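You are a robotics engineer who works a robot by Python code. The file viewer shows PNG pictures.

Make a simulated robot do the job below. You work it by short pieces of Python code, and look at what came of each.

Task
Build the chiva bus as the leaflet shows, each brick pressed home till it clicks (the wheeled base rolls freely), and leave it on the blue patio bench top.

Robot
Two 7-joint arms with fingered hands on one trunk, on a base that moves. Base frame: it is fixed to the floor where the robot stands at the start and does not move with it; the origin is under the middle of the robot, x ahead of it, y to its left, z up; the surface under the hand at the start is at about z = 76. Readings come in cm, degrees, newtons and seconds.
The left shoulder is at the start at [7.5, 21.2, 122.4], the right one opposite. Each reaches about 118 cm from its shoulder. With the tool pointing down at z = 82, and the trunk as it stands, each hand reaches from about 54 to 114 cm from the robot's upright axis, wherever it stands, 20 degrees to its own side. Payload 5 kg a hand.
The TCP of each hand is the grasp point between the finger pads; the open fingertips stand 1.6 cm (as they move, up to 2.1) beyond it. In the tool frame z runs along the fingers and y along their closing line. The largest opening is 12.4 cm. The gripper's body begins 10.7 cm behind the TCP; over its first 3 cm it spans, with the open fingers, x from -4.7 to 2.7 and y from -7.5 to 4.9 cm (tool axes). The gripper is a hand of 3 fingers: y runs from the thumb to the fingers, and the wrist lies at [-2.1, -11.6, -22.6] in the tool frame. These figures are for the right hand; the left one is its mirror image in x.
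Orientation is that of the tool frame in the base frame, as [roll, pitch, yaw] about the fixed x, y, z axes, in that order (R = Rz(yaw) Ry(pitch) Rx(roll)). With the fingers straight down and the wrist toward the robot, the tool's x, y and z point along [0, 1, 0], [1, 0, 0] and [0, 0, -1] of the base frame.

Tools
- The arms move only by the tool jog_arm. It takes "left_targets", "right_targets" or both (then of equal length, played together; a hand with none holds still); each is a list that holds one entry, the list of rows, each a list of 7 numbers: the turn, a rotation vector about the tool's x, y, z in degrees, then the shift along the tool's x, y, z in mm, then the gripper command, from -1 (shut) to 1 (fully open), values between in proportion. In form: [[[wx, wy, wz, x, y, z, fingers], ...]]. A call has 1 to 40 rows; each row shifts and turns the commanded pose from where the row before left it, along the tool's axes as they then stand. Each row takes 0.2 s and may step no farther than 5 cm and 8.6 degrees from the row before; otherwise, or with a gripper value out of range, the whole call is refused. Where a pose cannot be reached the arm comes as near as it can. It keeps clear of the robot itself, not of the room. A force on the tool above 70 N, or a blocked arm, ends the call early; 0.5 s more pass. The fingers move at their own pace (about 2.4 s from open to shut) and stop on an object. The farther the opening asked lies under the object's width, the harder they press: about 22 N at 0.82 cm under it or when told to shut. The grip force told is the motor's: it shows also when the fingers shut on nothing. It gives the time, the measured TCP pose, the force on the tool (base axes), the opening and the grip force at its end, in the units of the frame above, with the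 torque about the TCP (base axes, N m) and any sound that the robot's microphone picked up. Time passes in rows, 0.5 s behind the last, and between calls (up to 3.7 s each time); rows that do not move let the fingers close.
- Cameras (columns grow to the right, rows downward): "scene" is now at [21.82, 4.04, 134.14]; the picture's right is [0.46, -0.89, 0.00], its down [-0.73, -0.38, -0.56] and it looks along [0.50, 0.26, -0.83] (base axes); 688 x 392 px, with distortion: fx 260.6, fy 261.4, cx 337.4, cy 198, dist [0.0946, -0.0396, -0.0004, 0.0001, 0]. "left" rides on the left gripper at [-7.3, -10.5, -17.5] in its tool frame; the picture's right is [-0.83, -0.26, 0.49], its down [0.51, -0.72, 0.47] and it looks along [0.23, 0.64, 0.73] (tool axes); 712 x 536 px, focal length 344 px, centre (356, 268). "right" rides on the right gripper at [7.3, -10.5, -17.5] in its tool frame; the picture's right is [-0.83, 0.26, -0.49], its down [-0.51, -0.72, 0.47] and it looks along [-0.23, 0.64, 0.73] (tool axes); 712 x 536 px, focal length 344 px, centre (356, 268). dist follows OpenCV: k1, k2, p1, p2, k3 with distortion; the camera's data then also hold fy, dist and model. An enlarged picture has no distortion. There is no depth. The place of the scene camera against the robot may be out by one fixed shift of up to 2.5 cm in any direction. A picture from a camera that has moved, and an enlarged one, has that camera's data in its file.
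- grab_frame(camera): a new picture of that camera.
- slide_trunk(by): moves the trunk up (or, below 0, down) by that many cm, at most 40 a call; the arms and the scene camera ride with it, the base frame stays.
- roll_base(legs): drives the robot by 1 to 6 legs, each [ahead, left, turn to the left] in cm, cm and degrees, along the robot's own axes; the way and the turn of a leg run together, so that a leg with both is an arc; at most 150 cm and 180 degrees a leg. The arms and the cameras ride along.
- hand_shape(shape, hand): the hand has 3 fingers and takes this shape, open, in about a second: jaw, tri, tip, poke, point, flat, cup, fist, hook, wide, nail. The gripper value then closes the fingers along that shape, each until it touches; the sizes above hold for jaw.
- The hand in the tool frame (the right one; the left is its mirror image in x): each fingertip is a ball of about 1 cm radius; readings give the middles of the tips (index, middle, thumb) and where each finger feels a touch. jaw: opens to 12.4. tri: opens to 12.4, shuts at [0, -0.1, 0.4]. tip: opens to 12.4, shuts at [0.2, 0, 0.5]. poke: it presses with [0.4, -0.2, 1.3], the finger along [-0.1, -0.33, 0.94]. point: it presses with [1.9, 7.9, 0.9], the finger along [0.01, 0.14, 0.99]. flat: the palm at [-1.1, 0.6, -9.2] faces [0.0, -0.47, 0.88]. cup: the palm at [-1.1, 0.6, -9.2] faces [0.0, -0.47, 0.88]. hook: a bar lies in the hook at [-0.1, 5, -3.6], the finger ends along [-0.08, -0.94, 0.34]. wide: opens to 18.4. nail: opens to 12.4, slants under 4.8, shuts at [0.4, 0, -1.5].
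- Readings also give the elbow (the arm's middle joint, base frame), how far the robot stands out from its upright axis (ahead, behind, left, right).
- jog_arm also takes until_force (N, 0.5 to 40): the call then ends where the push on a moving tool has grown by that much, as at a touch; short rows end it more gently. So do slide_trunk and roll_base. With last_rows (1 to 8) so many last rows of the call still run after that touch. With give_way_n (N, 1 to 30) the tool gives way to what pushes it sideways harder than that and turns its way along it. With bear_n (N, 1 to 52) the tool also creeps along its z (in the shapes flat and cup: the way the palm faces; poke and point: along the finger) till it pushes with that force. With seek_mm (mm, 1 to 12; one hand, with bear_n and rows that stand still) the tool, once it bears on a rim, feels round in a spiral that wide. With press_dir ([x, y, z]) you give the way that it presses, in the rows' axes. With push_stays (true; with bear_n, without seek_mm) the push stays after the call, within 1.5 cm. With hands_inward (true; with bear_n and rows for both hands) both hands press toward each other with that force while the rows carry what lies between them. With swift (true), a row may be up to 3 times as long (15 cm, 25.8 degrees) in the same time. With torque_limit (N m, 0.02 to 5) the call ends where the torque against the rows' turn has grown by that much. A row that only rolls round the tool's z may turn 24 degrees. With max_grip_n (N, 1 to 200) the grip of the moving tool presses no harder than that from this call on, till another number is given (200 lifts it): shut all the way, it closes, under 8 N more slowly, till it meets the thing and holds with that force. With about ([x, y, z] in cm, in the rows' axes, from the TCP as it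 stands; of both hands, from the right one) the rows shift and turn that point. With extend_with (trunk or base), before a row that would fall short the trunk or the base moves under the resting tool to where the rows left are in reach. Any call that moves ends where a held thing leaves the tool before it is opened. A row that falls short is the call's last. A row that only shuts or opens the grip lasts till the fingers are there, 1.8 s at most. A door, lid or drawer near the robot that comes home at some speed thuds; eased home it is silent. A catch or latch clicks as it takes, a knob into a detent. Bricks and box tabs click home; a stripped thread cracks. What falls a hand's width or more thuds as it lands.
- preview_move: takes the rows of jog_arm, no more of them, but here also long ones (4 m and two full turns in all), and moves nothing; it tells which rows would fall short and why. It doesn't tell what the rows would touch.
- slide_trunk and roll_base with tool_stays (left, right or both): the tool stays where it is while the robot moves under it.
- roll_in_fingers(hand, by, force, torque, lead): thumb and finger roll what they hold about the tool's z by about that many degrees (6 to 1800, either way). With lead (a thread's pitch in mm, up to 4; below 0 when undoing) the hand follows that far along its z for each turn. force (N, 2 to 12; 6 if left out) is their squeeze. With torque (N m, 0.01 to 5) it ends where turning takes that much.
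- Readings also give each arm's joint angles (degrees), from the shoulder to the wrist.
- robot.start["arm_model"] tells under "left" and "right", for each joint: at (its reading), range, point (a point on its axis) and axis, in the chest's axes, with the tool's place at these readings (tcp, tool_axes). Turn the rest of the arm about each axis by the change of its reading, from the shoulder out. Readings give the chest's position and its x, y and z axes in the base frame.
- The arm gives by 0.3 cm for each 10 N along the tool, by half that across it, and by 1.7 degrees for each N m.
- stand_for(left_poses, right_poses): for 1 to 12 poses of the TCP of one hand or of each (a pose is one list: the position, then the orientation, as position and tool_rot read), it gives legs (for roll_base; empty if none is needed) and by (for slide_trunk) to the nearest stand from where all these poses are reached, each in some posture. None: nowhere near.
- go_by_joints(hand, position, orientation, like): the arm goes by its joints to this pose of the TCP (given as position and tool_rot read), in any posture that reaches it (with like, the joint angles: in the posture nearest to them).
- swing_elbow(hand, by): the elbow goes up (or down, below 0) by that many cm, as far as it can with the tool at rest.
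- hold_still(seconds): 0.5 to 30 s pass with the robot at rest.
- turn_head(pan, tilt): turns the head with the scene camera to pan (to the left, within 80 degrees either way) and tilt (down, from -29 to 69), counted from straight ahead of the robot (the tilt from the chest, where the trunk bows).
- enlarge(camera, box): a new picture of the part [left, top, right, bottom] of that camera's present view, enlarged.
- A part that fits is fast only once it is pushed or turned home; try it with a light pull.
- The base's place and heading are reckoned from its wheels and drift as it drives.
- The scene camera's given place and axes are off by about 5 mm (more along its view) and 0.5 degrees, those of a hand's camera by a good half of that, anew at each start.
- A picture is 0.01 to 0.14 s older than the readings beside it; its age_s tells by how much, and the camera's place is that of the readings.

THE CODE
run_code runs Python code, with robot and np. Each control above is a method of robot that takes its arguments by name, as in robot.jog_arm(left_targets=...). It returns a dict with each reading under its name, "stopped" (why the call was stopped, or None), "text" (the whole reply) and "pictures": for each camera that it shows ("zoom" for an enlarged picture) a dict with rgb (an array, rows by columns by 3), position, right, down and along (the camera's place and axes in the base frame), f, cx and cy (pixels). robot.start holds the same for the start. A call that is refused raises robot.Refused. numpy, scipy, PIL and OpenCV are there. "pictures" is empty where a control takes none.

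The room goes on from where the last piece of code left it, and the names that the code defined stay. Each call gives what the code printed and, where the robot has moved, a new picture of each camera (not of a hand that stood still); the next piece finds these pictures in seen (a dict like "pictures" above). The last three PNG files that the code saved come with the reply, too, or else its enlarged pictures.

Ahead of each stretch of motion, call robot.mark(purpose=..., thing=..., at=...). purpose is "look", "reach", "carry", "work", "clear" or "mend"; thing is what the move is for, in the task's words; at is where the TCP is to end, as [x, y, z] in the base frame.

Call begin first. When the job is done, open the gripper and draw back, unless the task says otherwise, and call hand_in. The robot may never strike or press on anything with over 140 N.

Request:
begin()

```text
The code runs in /workdir/runs/start0.
time: 0.0
left_position: [56.55, 61.09, 100.31]
left_tool_rot: [180.0, 0.0, 90.0]
left_force: [-0.7, 0.6, -0.1]
left_torque: [0.02, 0.02, -0.01]
left_gripper_width: 12.37
left_grip_force: 0.1
left_shape: jaw
left_fingertips: [[-0.79, 7.1, 0.34], [1.61, 7.24, 0.46], [-0.02, -7.23, 0.22]]
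left_joint angles: [15.4, 62.5, 36.8, 113.8, 67.4, -82.7, 6.1]
left_elbow: [5.71, 64.75, 102.14]
right_position: [60.07, -1.35, 98.75]
right_tool_rot: [-180.0, 0.0, 90.1]
right_force: [-0.7, -0.1, -0.2]
right_torque: [0.02, -0.02, -0.01]
right_gripper_width: 12.33
right_grip_force: 0.1
right_shape: jaw
right_fingertips: [[0.92, 7.16, 0.41], [-1.62, 7.05, 0.51], [0.03, -7.26, 0.2]]
right_joint angles: [81.1, 27.3, -52.3, 131.2, 32.4, -115.2, 66.7]
right_elbow: [43.66, -40.56, 97.81]
trunk travel left (down, up): [-41.9, 14.4]
robot x, y, heading: [-0.38, 0.12, 0.2]
stands out: [69.7, 26.4, 73.3, 49.6]
chest position: [5.79, -0.01, 123.55]
chest axes: [[0.8802, 0.0, -0.4747], [0.0, 1.0, 0.0], [0.4747, 0.0, 0.8802]]
head pan, tilt: [27.6, 55.8]
at 0 s; pictures: scene, right, left
```

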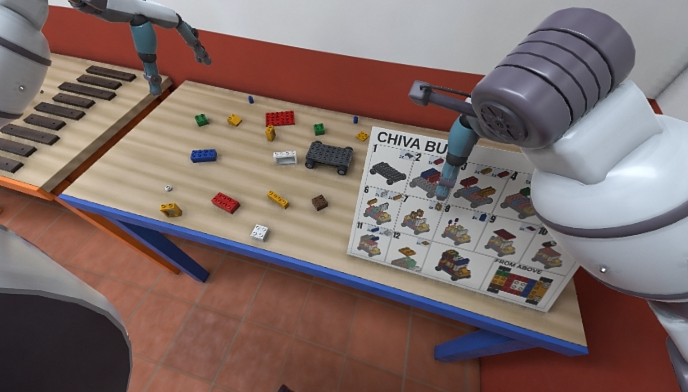

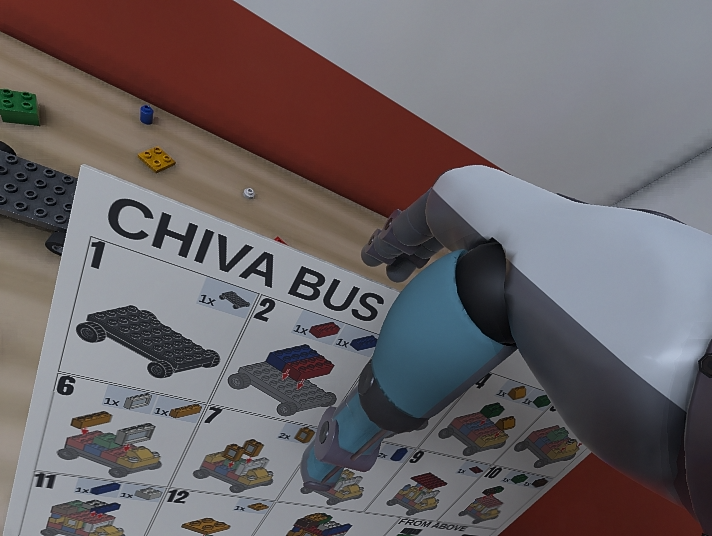

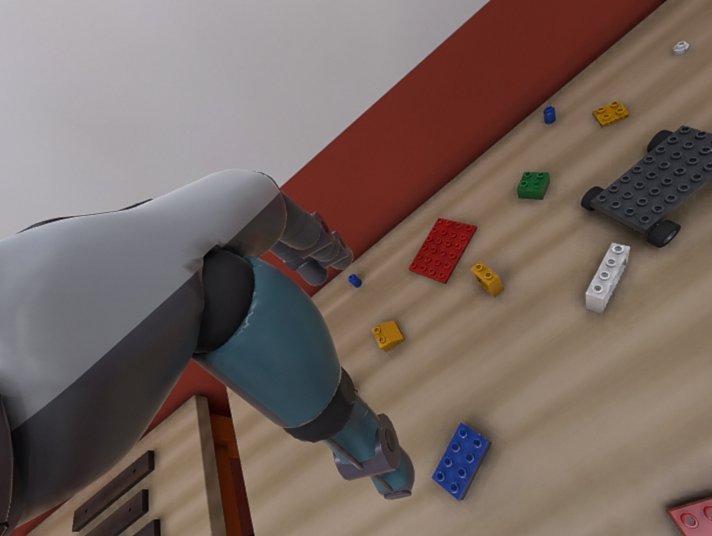

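```python
from PIL import Image
import cv2, json
print(robot.start.keys())
for k,v in robot.start['pictures'].items():
    print(k,{a:(b if a!='rgb' else b.shape) for a,b in v.items()})
print(robot.start['arm_model'])
r=robot.enlarge(camera='scene',box=[340,110,600,320])
z=r['pictures']['zoom']; print({a:(b if a!='rgb' else b.shape) for a,b in z.items()})
Image.fromarray(z['rgb']).save('a.png')
r=robot.enlarge(camera='scene',box=[140,80,400,260])
Image.fromarray(r['pictures']['zoom']['rgb']).save('b.png')
```

```text
dict_keys(['stopped', 'text', 'time', 'left_position', 'left_tool_rot', 'left_force', 'left_torque', 'left_gripper_width', 'left_grip_force', 'left_shape', 'left_fingertips', 'left_joint angles', 'left_elbow', 'right_position', 'right_tool_rot', 'right_force', 'right_torque', 'right_gripper_width', 'right_grip_force', 'right_shape', 'right_fingertips', 'right_joint angles', 'right_elbow', 'trunk travel left (down, up)', 'robot x, y, heading', 'stands out', 'chest position', 'chest axes', 'head pan, tilt', 'pictures', 'arm_model'])
scene {'position': array([ 21.82,   4.04, 134.14]), 'right': array([ 0.4627, -0.8865,  0.    ]), 'down': array([-0.7331, -0.3827, -0.5622]), 'along': array([ 0.4984,  0.2602, -0.827 ]), 'f': 260.6, 'cx': 337.4, 'cy': 198.0, 'fy': 261.4, 'dist': array([ 0.0946, -0.0396, -0.0004,  0.0001,  0.    ]), 'model': 'radial', 'age_s': 0.031, 'rgb': (392, 688, 3)}
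right {'position': array([ 49.53,   6.07, 116.21]), 'right': array([ 0.2608, -0.8307,  0.4919]), 'down': array([-0.7227, -0.5058, -0.4711]), 'along': array([ 0.6401, -0.2326, -0.7322]), 'f': 344.1, 'cx': 356.0, 'cy': 268.0, 'age_s': 0.032, 'rgb': (536, 712, 3)}
left {'position': array([ 46.02,  53.74, 117.78]), 'right': array([-0.2624, -0.8305, -0.4914]), 'down': array([-0.7212,  0.507 , -0.472 ]), 'along': array([ 0.6411,  0.2306, -0.732 ]), 'f': 344.1, 'cx': 356.0, 'cy': 268.0, 'age_s': 0.036, 'rgb': (536, 712, 3)}
{'left': {'at': [15.43, 62.51, 36.75, 113.84, 67.39, -82.68, 6.14], 'range': [[-66.0, 170.0], [-23.0, 147.0], [-147.0, 147.0], [2.0, 144.0], [-164.0, 164.0], [-115.0, 115.0], [-172.0, 172.0]], 'point': [[1.99, 12.8, 0.0], [1.99, 21.17, 0.0], [3.76, 33.91, -6.39], [10.14, 64.6, -18.69], [18.91, 66.42, -7.18], [34.75, 63.24, 18.13], [39.75, 63.24, 15.83]], 'axis': [[0.0, -1.0, 0.0], [0.9639, 0.0, 0.2661], [-0.1228, -0.8871, 0.4449], [0.766, -0.3698, -0.5259], [-0.5275, 0.106, -0.8429], [-0.0448, -0.9943, -0.097], [-0.9087, 0.0002, 0.4175]], 'slides': [False, False, False, False, False, False, False], 'tcp': [55.64, 61.1, 3.77], 'tool_axes': [[0.0001, 1.0, -0.0003], [0.8803, 0.0, 0.4744], [0.4744, -0.0003, -0.8803]]}, 'right': {'at': [81.07, 27.3, -52.31, 131.16, 32.38, -115.16, 66.7], 'range': [[-66.0, 170.0], [-23.0, 147.0], [-147.0, 147.0], [2.0, 144.0], [-164.0, 164.0], [-115.0, 115.0], [-172.0, 172.0]], 'point': [[1.99, -12.79, 0.0], [1.99, -21.17, 0.0], [14.59, -27.76, -1.98], [45.62, -40.59, -4.63], [45.72, -28.42, 3.4], [38.62, -3.46, 18.5], [43.62, -3.46, 16.21]], 'axis': [[0.0, -1.0, 0.0], [-0.1552, 0.0, -0.9879], [0.8778, -0.4587, -0.1379], [-0.1543, -0.5433, 0.8253], [-0.2364, 0.8313, 0.503], [0.3834, -0.3959, 0.8344], [0.9086, -0.0003, -0.4176]], 'slides':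 [False, False, False, False, False, False, False], 'tcp': [59.51, -1.33, 4.14], 'tool_axes': [[0.0005, 1.0, 0.0003], [0.8804, -0.0006, 0.4743], [0.4743, 0.0, -0.8804]]}}
{'position': array([ 21.82,   4.04, 134.14]), 'right': array([ 0.4627, -0.8865,  0.    ]), 'down': array([-0.7331, -0.3827, -0.5622]), 'along': array([ 0.4984,  0.2602, -0.827 ]), 'f': 490.8, 'cx': 106.8, 'cy': 163.4, 'age_s': 0.031, 'rgb': (389, 688, 3)}
at 0 s; pictures: a.png, b.png
```

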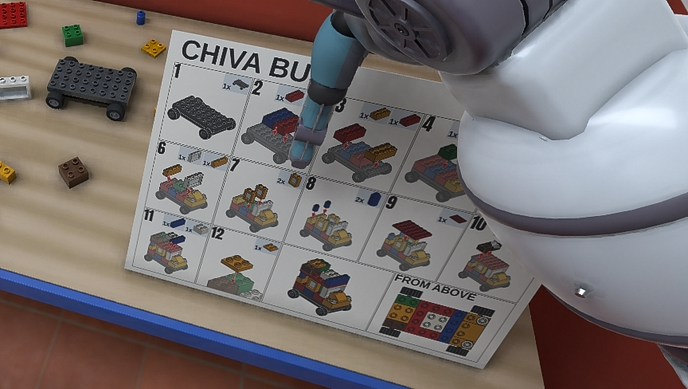

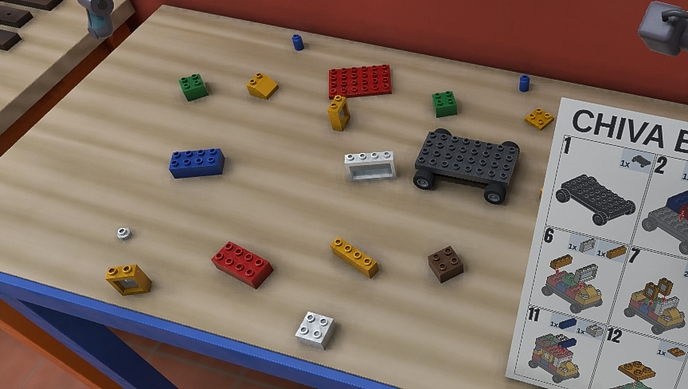

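```python
def zoom(cam,box,name=None,scale=1):
    r=robot.enlarge(camera=cam,box=list(box))
    z=r['pictures']['zoom']
    if name:
        im=Image.fromarray(z['rgb'])
        if scale!=1: im=im.resize((int(im.width*scale),int(im.height*scale)),Image.LANCZOS)
        im.save(name)
    return z
zoom('right',[50,220,350,445],'a.png',1.5)
zoom('right',[0,370,240,536],'b.png',1.5)
zoom('right',[380,350,620,536],'c.png',1.5)
```

```text
at 0 s; pictures: a.png, b.png, c.png
```

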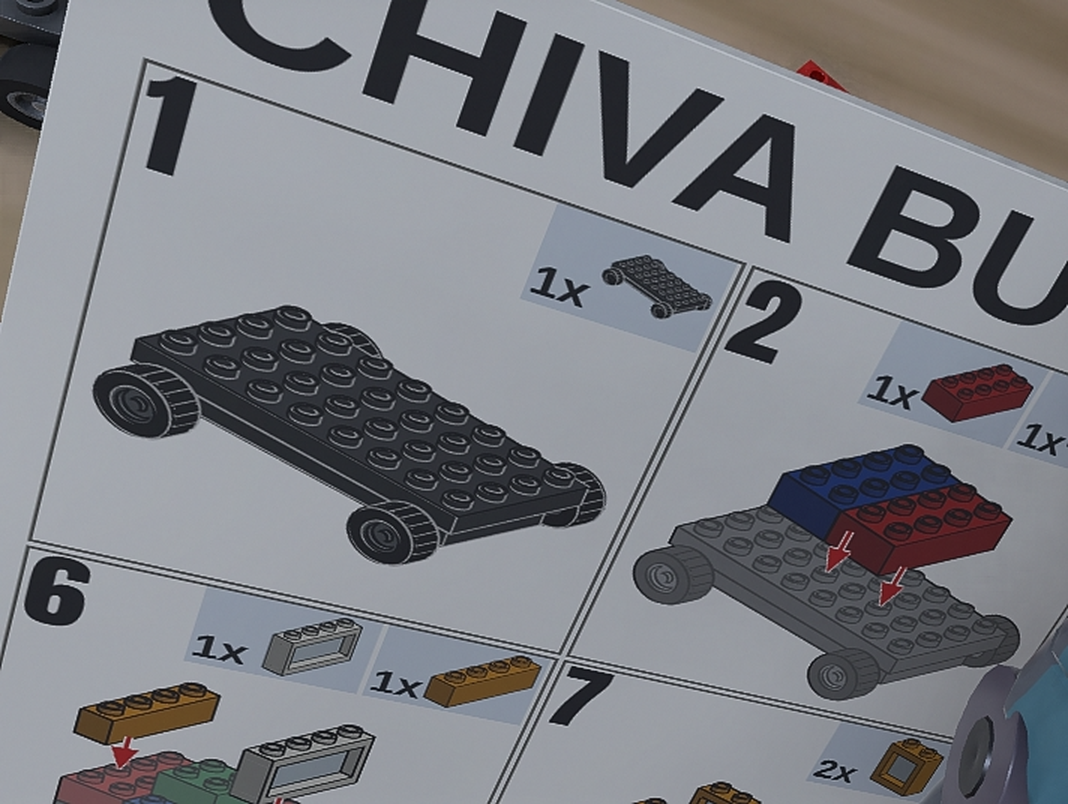

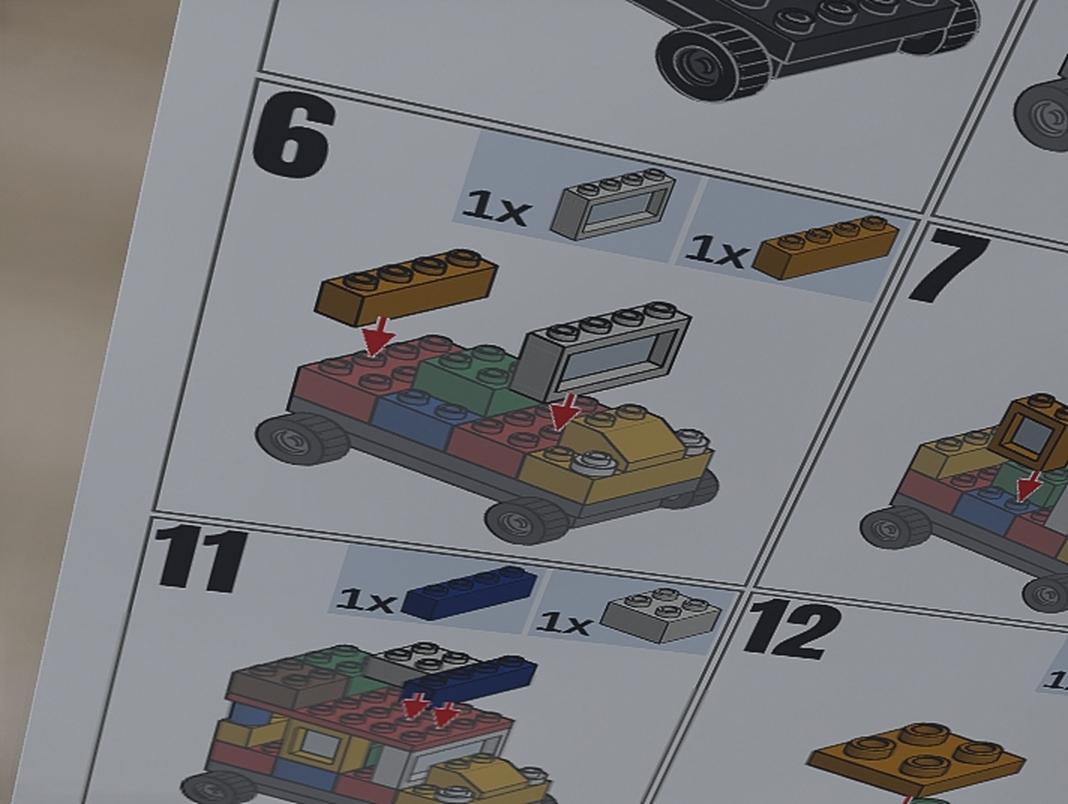

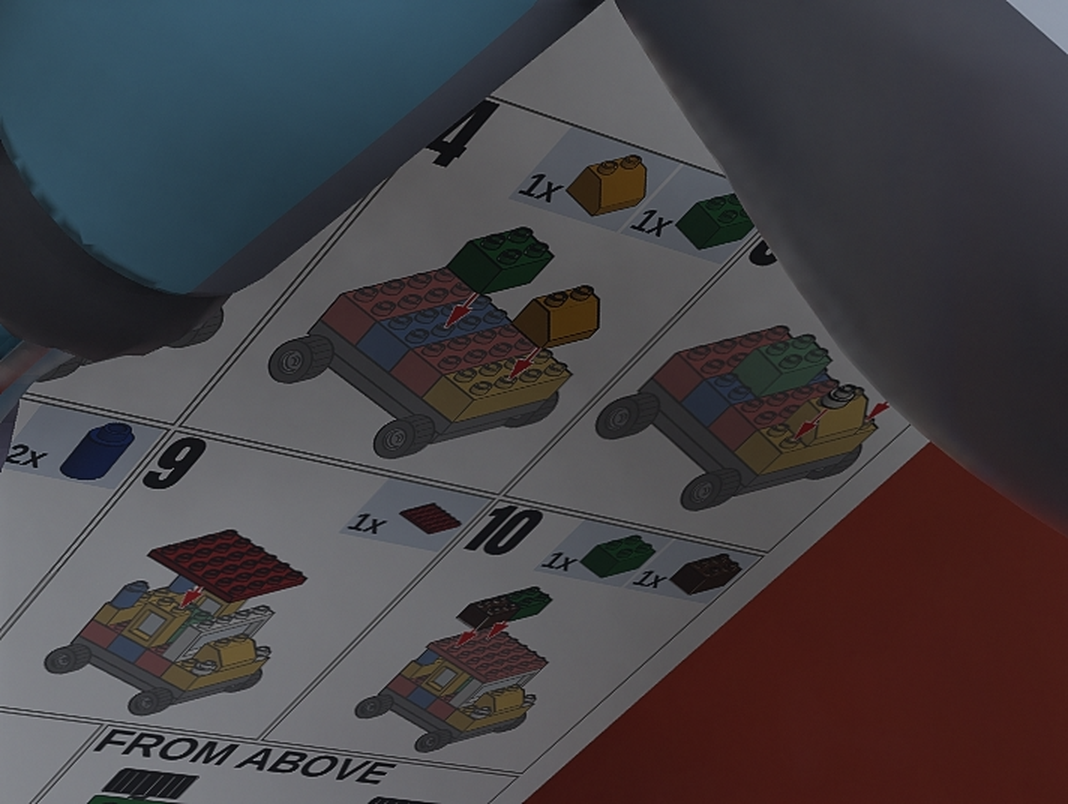

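```python
zoom('scene',[465,250,565,315],'a.png',1.5)
zoom('scene',[385,230,490,295],'b.png',1.5)
zoom('scene',[410,155,520,215],'c.png',1.5)
```

```text
at 0 s; pictures: a.png, b.png, c.png
```

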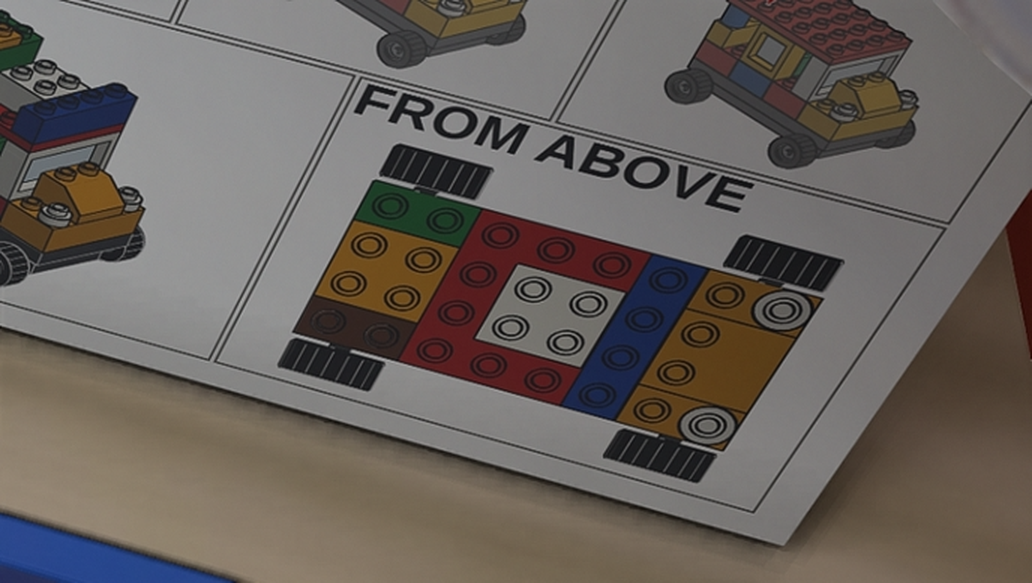

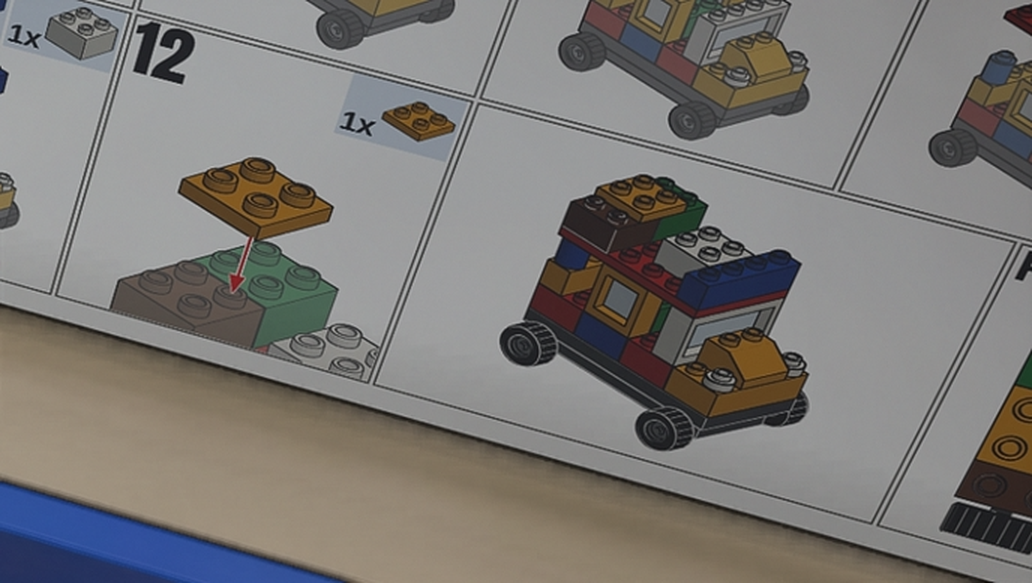

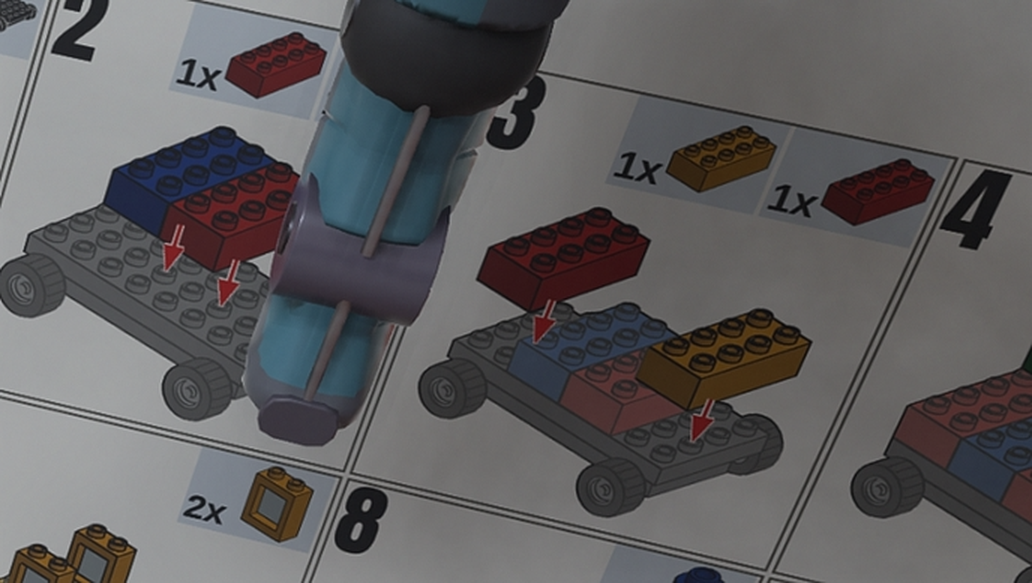

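```python
zoom('right',[160,410,320,530],'a.png',1.5)
zoom('scene',[385,190,485,250],'b.png',1.5)
zoom('scene',[470,195,570,275],'c.png',1.5)
```

```text
at 0 s; pictures: a.png, b.png, c.png
```

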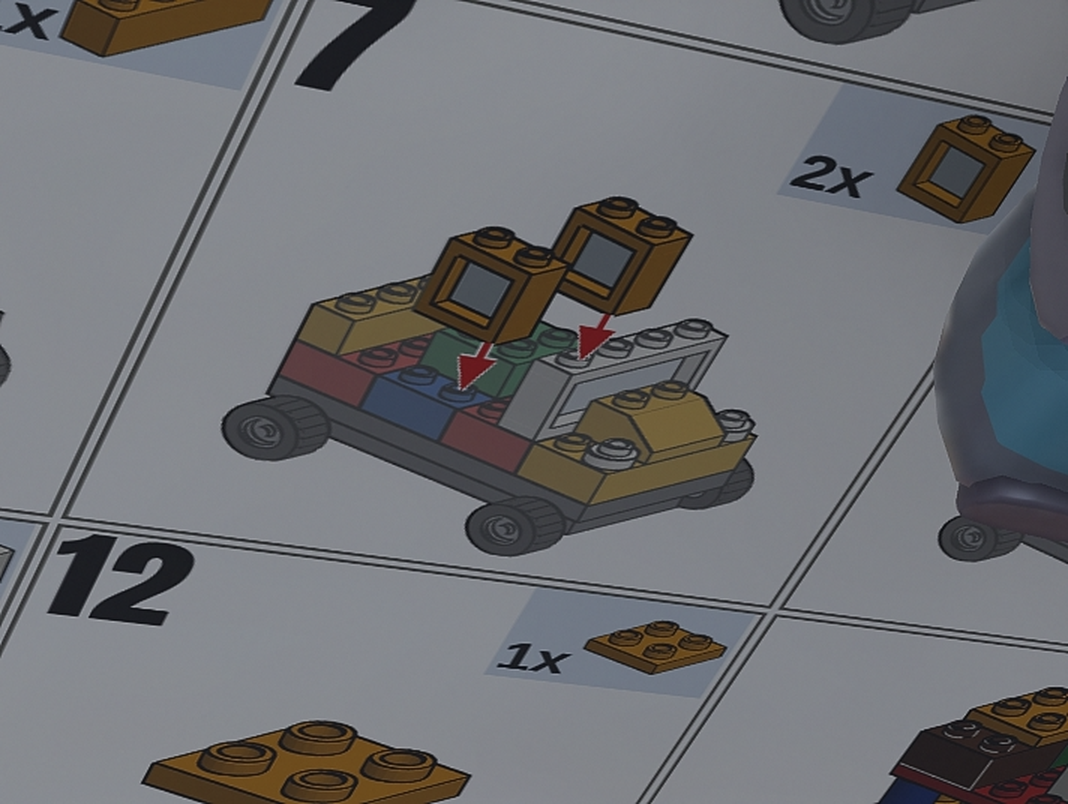

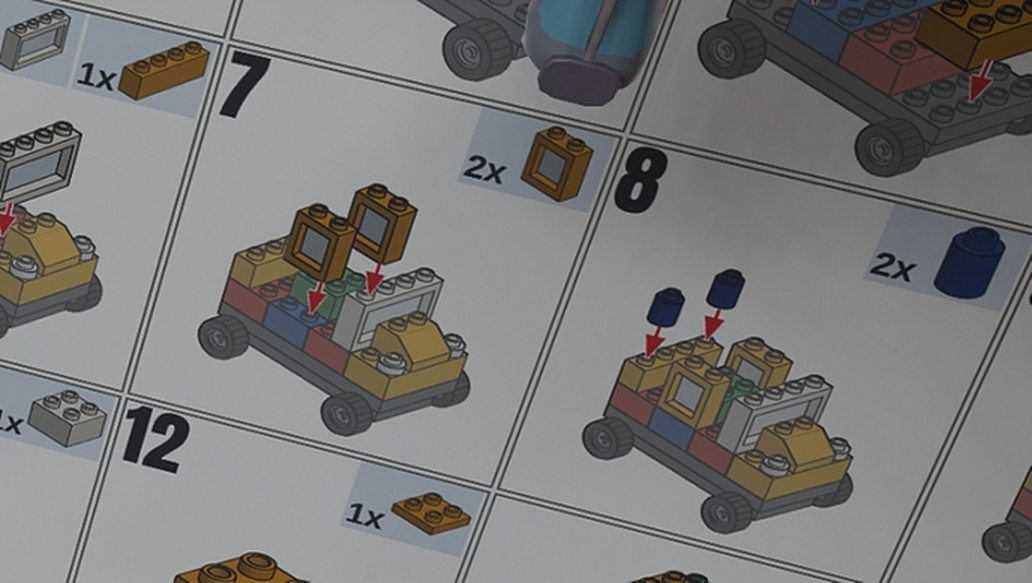

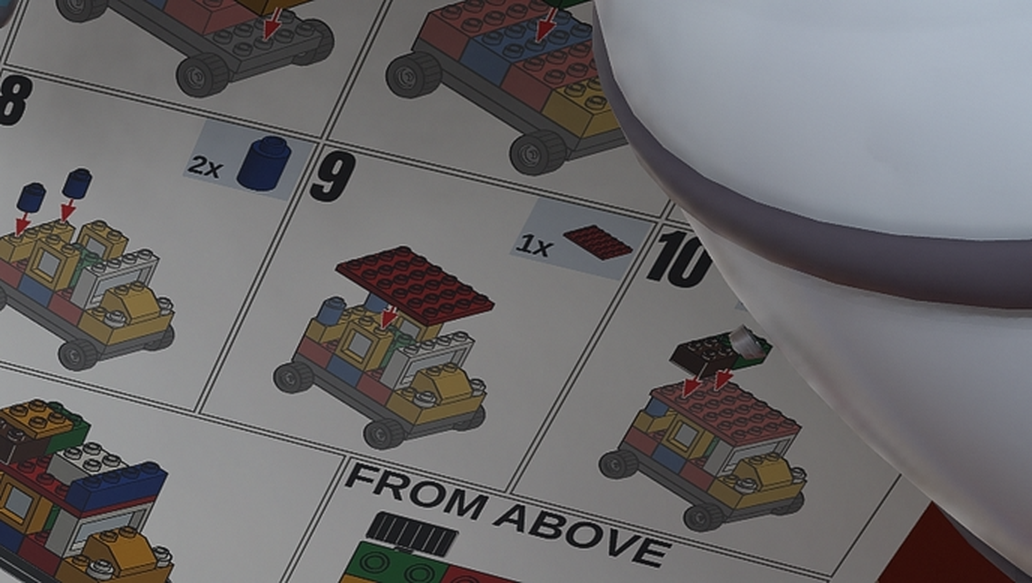

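```python
from scipy.spatial.transform import Rotation as Rot
from scipy.optimize import least_squares
def camR(p): 
    M=np.array([p['right'],p['down'],p['along']],float).T
    U,S,Vt=np.linalg.svd(M); return U@Vt
def ray(p,u,v):
    f=p['f']; fy=p.get('fy',f)
    if p.get('dist') is not None:
        K=np.array([[f,0,p['cx']],[0,fy,p['cy']],[0,0,1]])
        x,y=cv2.undistortPoints(np.array([[[u,v]]],float),K,np.array(p['dist'],float)).ravel()
    else: x,y=(u-p['cx'])/f,(v-p['cy'])/fy
    d=camR(p)@np.array([x,y,1.]); return np.array(p['position'],float),d/np.linalg.norm(d)
def onz(p,u,v,z):
    o,d=ray(p,u,v); return o+d*(z-o[2])/d[2]
def proj(p,P):
    P=np.atleast_2d(P); q=(P-np.array(p['position']))@camR(p)
    x=q[:,0]/q[:,2]; y=q[:,1]/q[:,2]
    if p.get('dist') is not None:
        k1,k2,p1,p2,k3=p['dist']; r2=x*x+y*y; s=1+k1*r2+k2*r2**2+k3*r2**3
        x,y=x*s+2*p1*x*y+p2*(r2+2*x*x), y*s+p1*(r2+2*y*y)+2*p2*x*y
    return np.c_[p['f']*x+p['cx'],p.get('fy',p['f'])*y+p['cy']]
def tri(rays):
    A=np.zeros((3,3));b=np.zeros(3)
    for o,d in rays:
        M=np.eye(3)-np.outer(d,d);A+=M;b+=M@o
    P=np.linalg.solve(A,b)
    return P,[float(np.linalg.norm(np.cross(P-o,d))) for o,d in rays]
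np.set_printoptions(precision=2,suppress=True,linewidth=150)
S0=robot.start['pictures']
pts={'bluecyl2':dict(scene=(355.5,119.5),left=(549,115),right=(146,114)),
'yplate':dict(scene=(363,135.5),left=(611,113),right=(156,158)),
'wround2':dict(left=(681,47),right=(249,192)),
'green2':dict(scene=(319.5,127),left=(534,181),right=(15,101)),
'blue24':dict(scene=(204,154),left=(461,460)),
'redplate':dict(scene=(280,118),left=(443,250)),
'bluecyl1':dict(scene=(251,100),left=(355,280))}
for k,v in pts.items():
    print(k,tri([ray(S0[c],*uv) for c,uv in v.items()]))
    if 'left' in v and 'right' in v: print('   hands only',tri([ray(S0[c],*v[c]) for c in('left','right')]))
for n,uv in dict(c1=(186,81),c2=(58,197),c3=(588,349),lf1=(348,254),lf2=(547,313),base=(329,156)).items(): print(n,onz(S0['scene'],*uv,76))
zl=zoom('left',[560,100,712,260],'a.png',1.5)
zr=zoom('right',[0,80,180,260],'b.png',1.5)
zs=zoom('scene',[265,115,375,180],'c.png',1.5)
```

```text
bluecyl2 (array([87.34, 30.48, 77.08]), [0.9372305490975468, 0.23479916229672826, 0.7455806377632628])
   hands only (array([87.99, 30.04, 76.81]), [0.08739401544956375, 0.08739401544953472])
yplate (array([81.88, 25.36, 76.65]), [0.7901886242981102, 0.145701071172081, 0.6814930961799468])
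   hands only (array([82.38, 24.93, 76.37]), [0.149503178319563, 0.14950317831956642])
wround2 (array([85.8 , 13.02, 76.55]), [0.16365218512364912, 0.1636521851236354])
   hands only (array([85.8 , 13.02, 76.55]), [0.16365218512364912, 0.1636521851236354])
green2 (array([77.61, 38.86, 77.84]), [0.6414946561886132, 0.19069339311629768, 0.4940457429605257])
   hands only (array([77.95, 38.57, 77.64]), [0.06648505570184732, 0.06648505570183814])
blue24 (array([51.54, 62.82, 77.81]), [0.014791329956136736, 0.014791329956138983])
redplate (array([75.82, 53.48, 77.07]), [0.15664706926369568, 0.15664706926369268])
bluecyl1 (array([78.91, 67.31, 77.31]), [0.40628460342473394, 0.40628460342472905])
c1 [77.06 95.7  76.  ]
c2 [23.97 85.92 76.  ]
c3 [ 48.38 -34.72  76.  ]
lf1 [43.97 12.8  76.  ]
lf2 [ 51.66 -27.69  76.  ]
base [69.24 31.65 76.  ]
at 0 s; pictures: a.png, b.png, c.png
```

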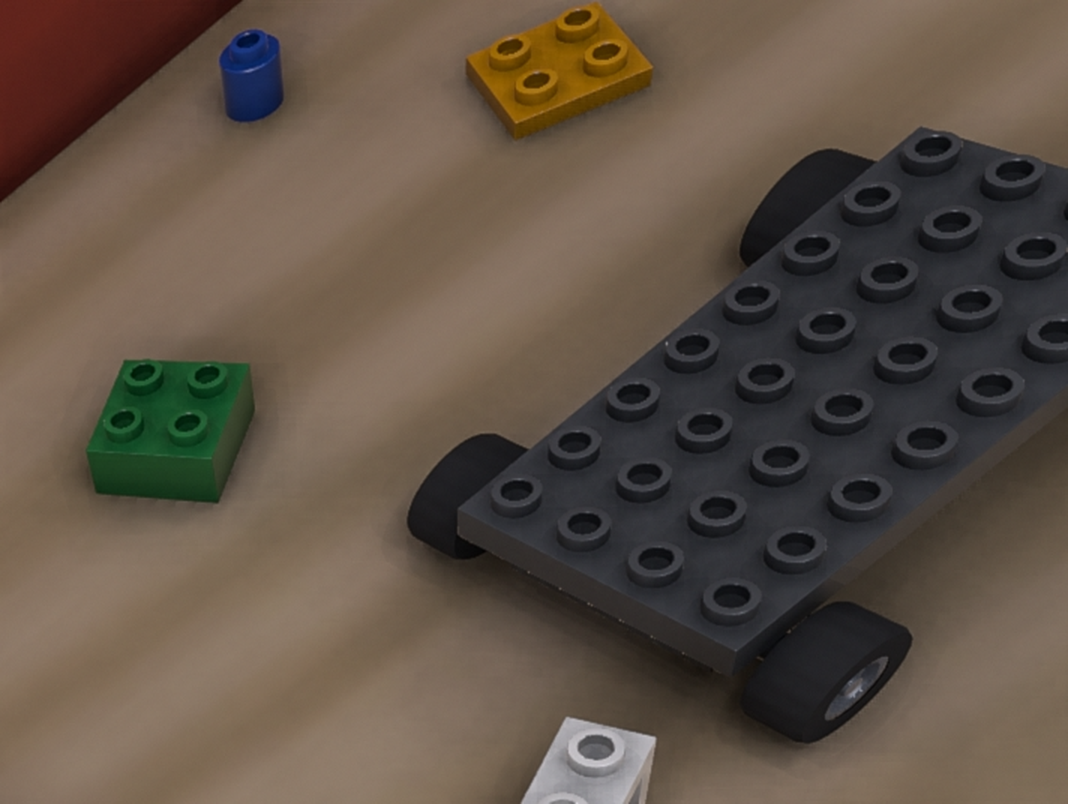

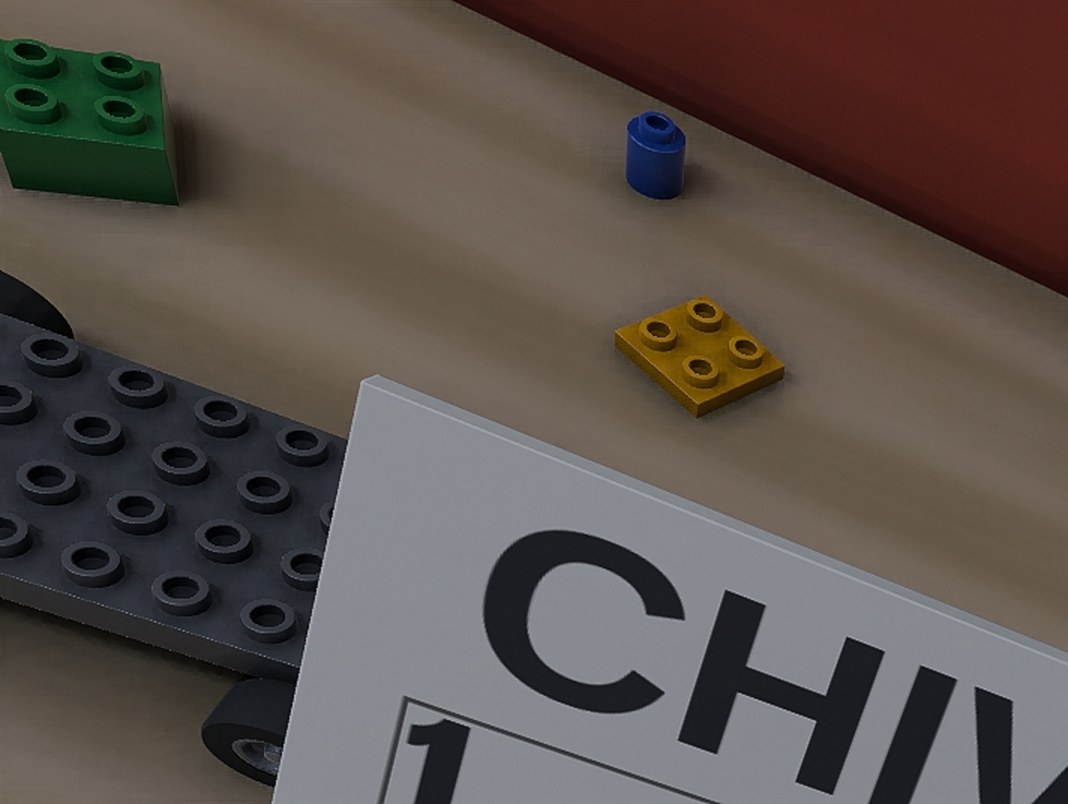

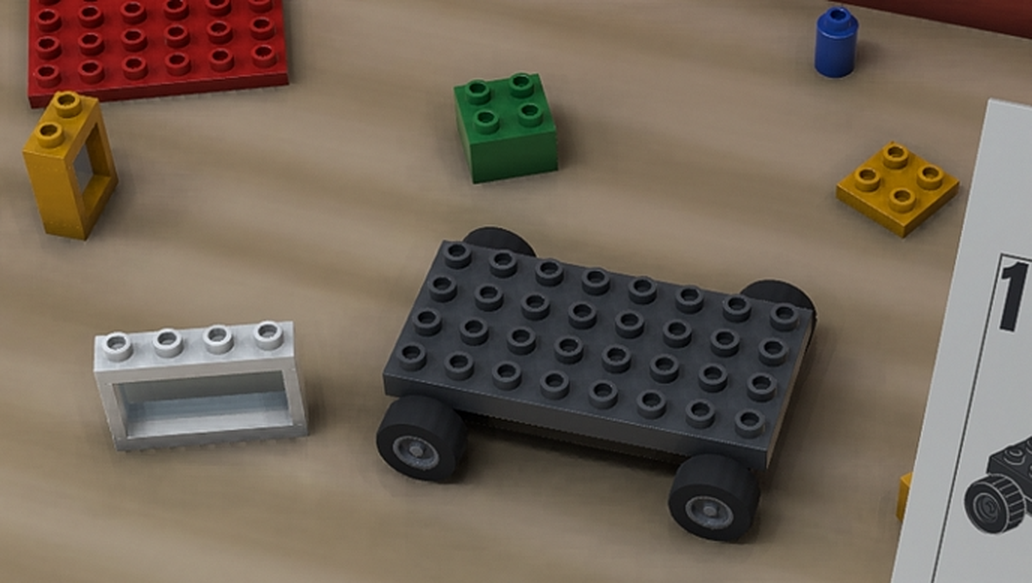

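```python
L=[[(516,493),(574,445),(632,397),(691,348),(751,299),(811,249),(871,200),(931,150)],
[(583,526),(644,477),(704,427),(765,378),(826,327),(888,276),(950,225),(1013,173)],
[(655,562),(716,511),(779,461),(842,409),(906,357),(970,304),(1034,251)],
[(731,599),(795,548),(860,495),(925,441),(991,387),(1057,333)]]
Sc=[[(457,252),(503,261),(549,270),(595,278),(642,287),(689,296),(736,305),(784,315)],[(442,285),(488,294),(535,303),(582,312),(629,321),(677,331),(724,340),(773,349)],[(426,319),(473,328),(521,338),(568,347),(616,356),(664,366),(713,375),(761,385)],[(410,354),(458,363),(506,373),(554,382),(602,392),(651,402),(700,411),(749,421)]]
def us(uv,s=1.5): return ((uv[0]+.5)/s-.5,(uv[1]+.5)/s-.5)
def fitgrid(p,G,pitch=1.6):
    def res(x):
        c,s=np.cos(x[3]),np.sin(x[3]);o=[]
        for j,row in enumerate(G):
            for i,uv in enumerate(row):
                a,b=(i-3.5)*pitch,(1.5-j)*pitch
                o+=list(proj(p,[x[0]+c*a-s*b,x[1]+s*a+c*b,x[2]])[0]-us(uv))
        return o
    r=least_squares(res,[66,30,79,-1.2]);return r.x[:3],np.degrees(r.x[3]),np.std(r.fun)
print(fitgrid(zl,L),fitgrid(zs,Sc))
for uv in [(50,353),(137,384),(221,414),(301,443),(266,619)]: print(onz(zr,*us(uv),79.5))
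print(onz(zl,*us(L[0][7]),79.5),onz(zl,*us(L[0][6]),79.5))
for a,b in [((512,50),(658,331)),((577,20),(704,312)),((606,54),(746,348)),((536,84),(701,370)),((250,41),(657,123)),((207,376),(119,66)),((187,425),(121,112))]:
    print(tri([ray(zl,*us(a)),ray(zr,*us(b))]))
print('leaf',tri([ray(S0['scene'],372,127),ray(S0['right'],82,165)]))
print(tri([ray(zs,*us((988,100))),ray(zr,*us((362,381)))]))
```

```text
(array([68.17, 29.68, 79.52]), np.float64(-77.24475164879894), np.float64(0.3664836519278536)) (array([68.71, 31.2 , 78.18]), np.float64(-77.33525751023078), np.float64(0.21553678537197987))
[70.26 32.01 79.5 ]
[70.63 30.47 79.5 ]
[70.99 28.94 79.5 ]
[71.34 27.41 79.5 ]
[67.05 24.82 79.5 ]
[71.75 24.74 79.5 ] [71.39 26.29 79.5 ]
(array([82.43, 25.91, 77.01]), [0.4422298915124036, 0.44222989151239644])
(array([82.2 , 24.78, 77.99]), [0.2714262401058303, 0.271426240105845])
(array([82.58, 23.86, 76.45]), [0.719940368235606, 0.7199403682356315])
(array([82.97, 25.  , 75.24]), [0.07595497810664228, 0.07595497810662517])
(array([87.95, 29.94, 78.02]), [0.09070608468541627, 0.09070608468542975])
(array([78.24, 37.66, 78.52]), [0.5752041602205636, 0.5752041602205408])
(array([78.54, 38.2 , 76.63]), [0.4974197546131954, 0.4974197546131999])
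leaf (array([61.37, 16.77, 98.58]), [0.26922098509359116, 0.2692209850935782])
(array([61.07, 16.57, 99.02]), [0.3171289104126396, 0.3171289104126406])
at 0 s; pictures: none, as the robot has not moved
```

```python
z1=zoom('scene',[150,175,280,250],'a.png',1.5)
z2=zoom('scene',[180,90,310,170],'b.png',1.5)
z3=zoom('scene',[240,175,370,250],'c.png',1.5)
```

```text
at 0 s; pictures: a.png, b.png, c.png
```

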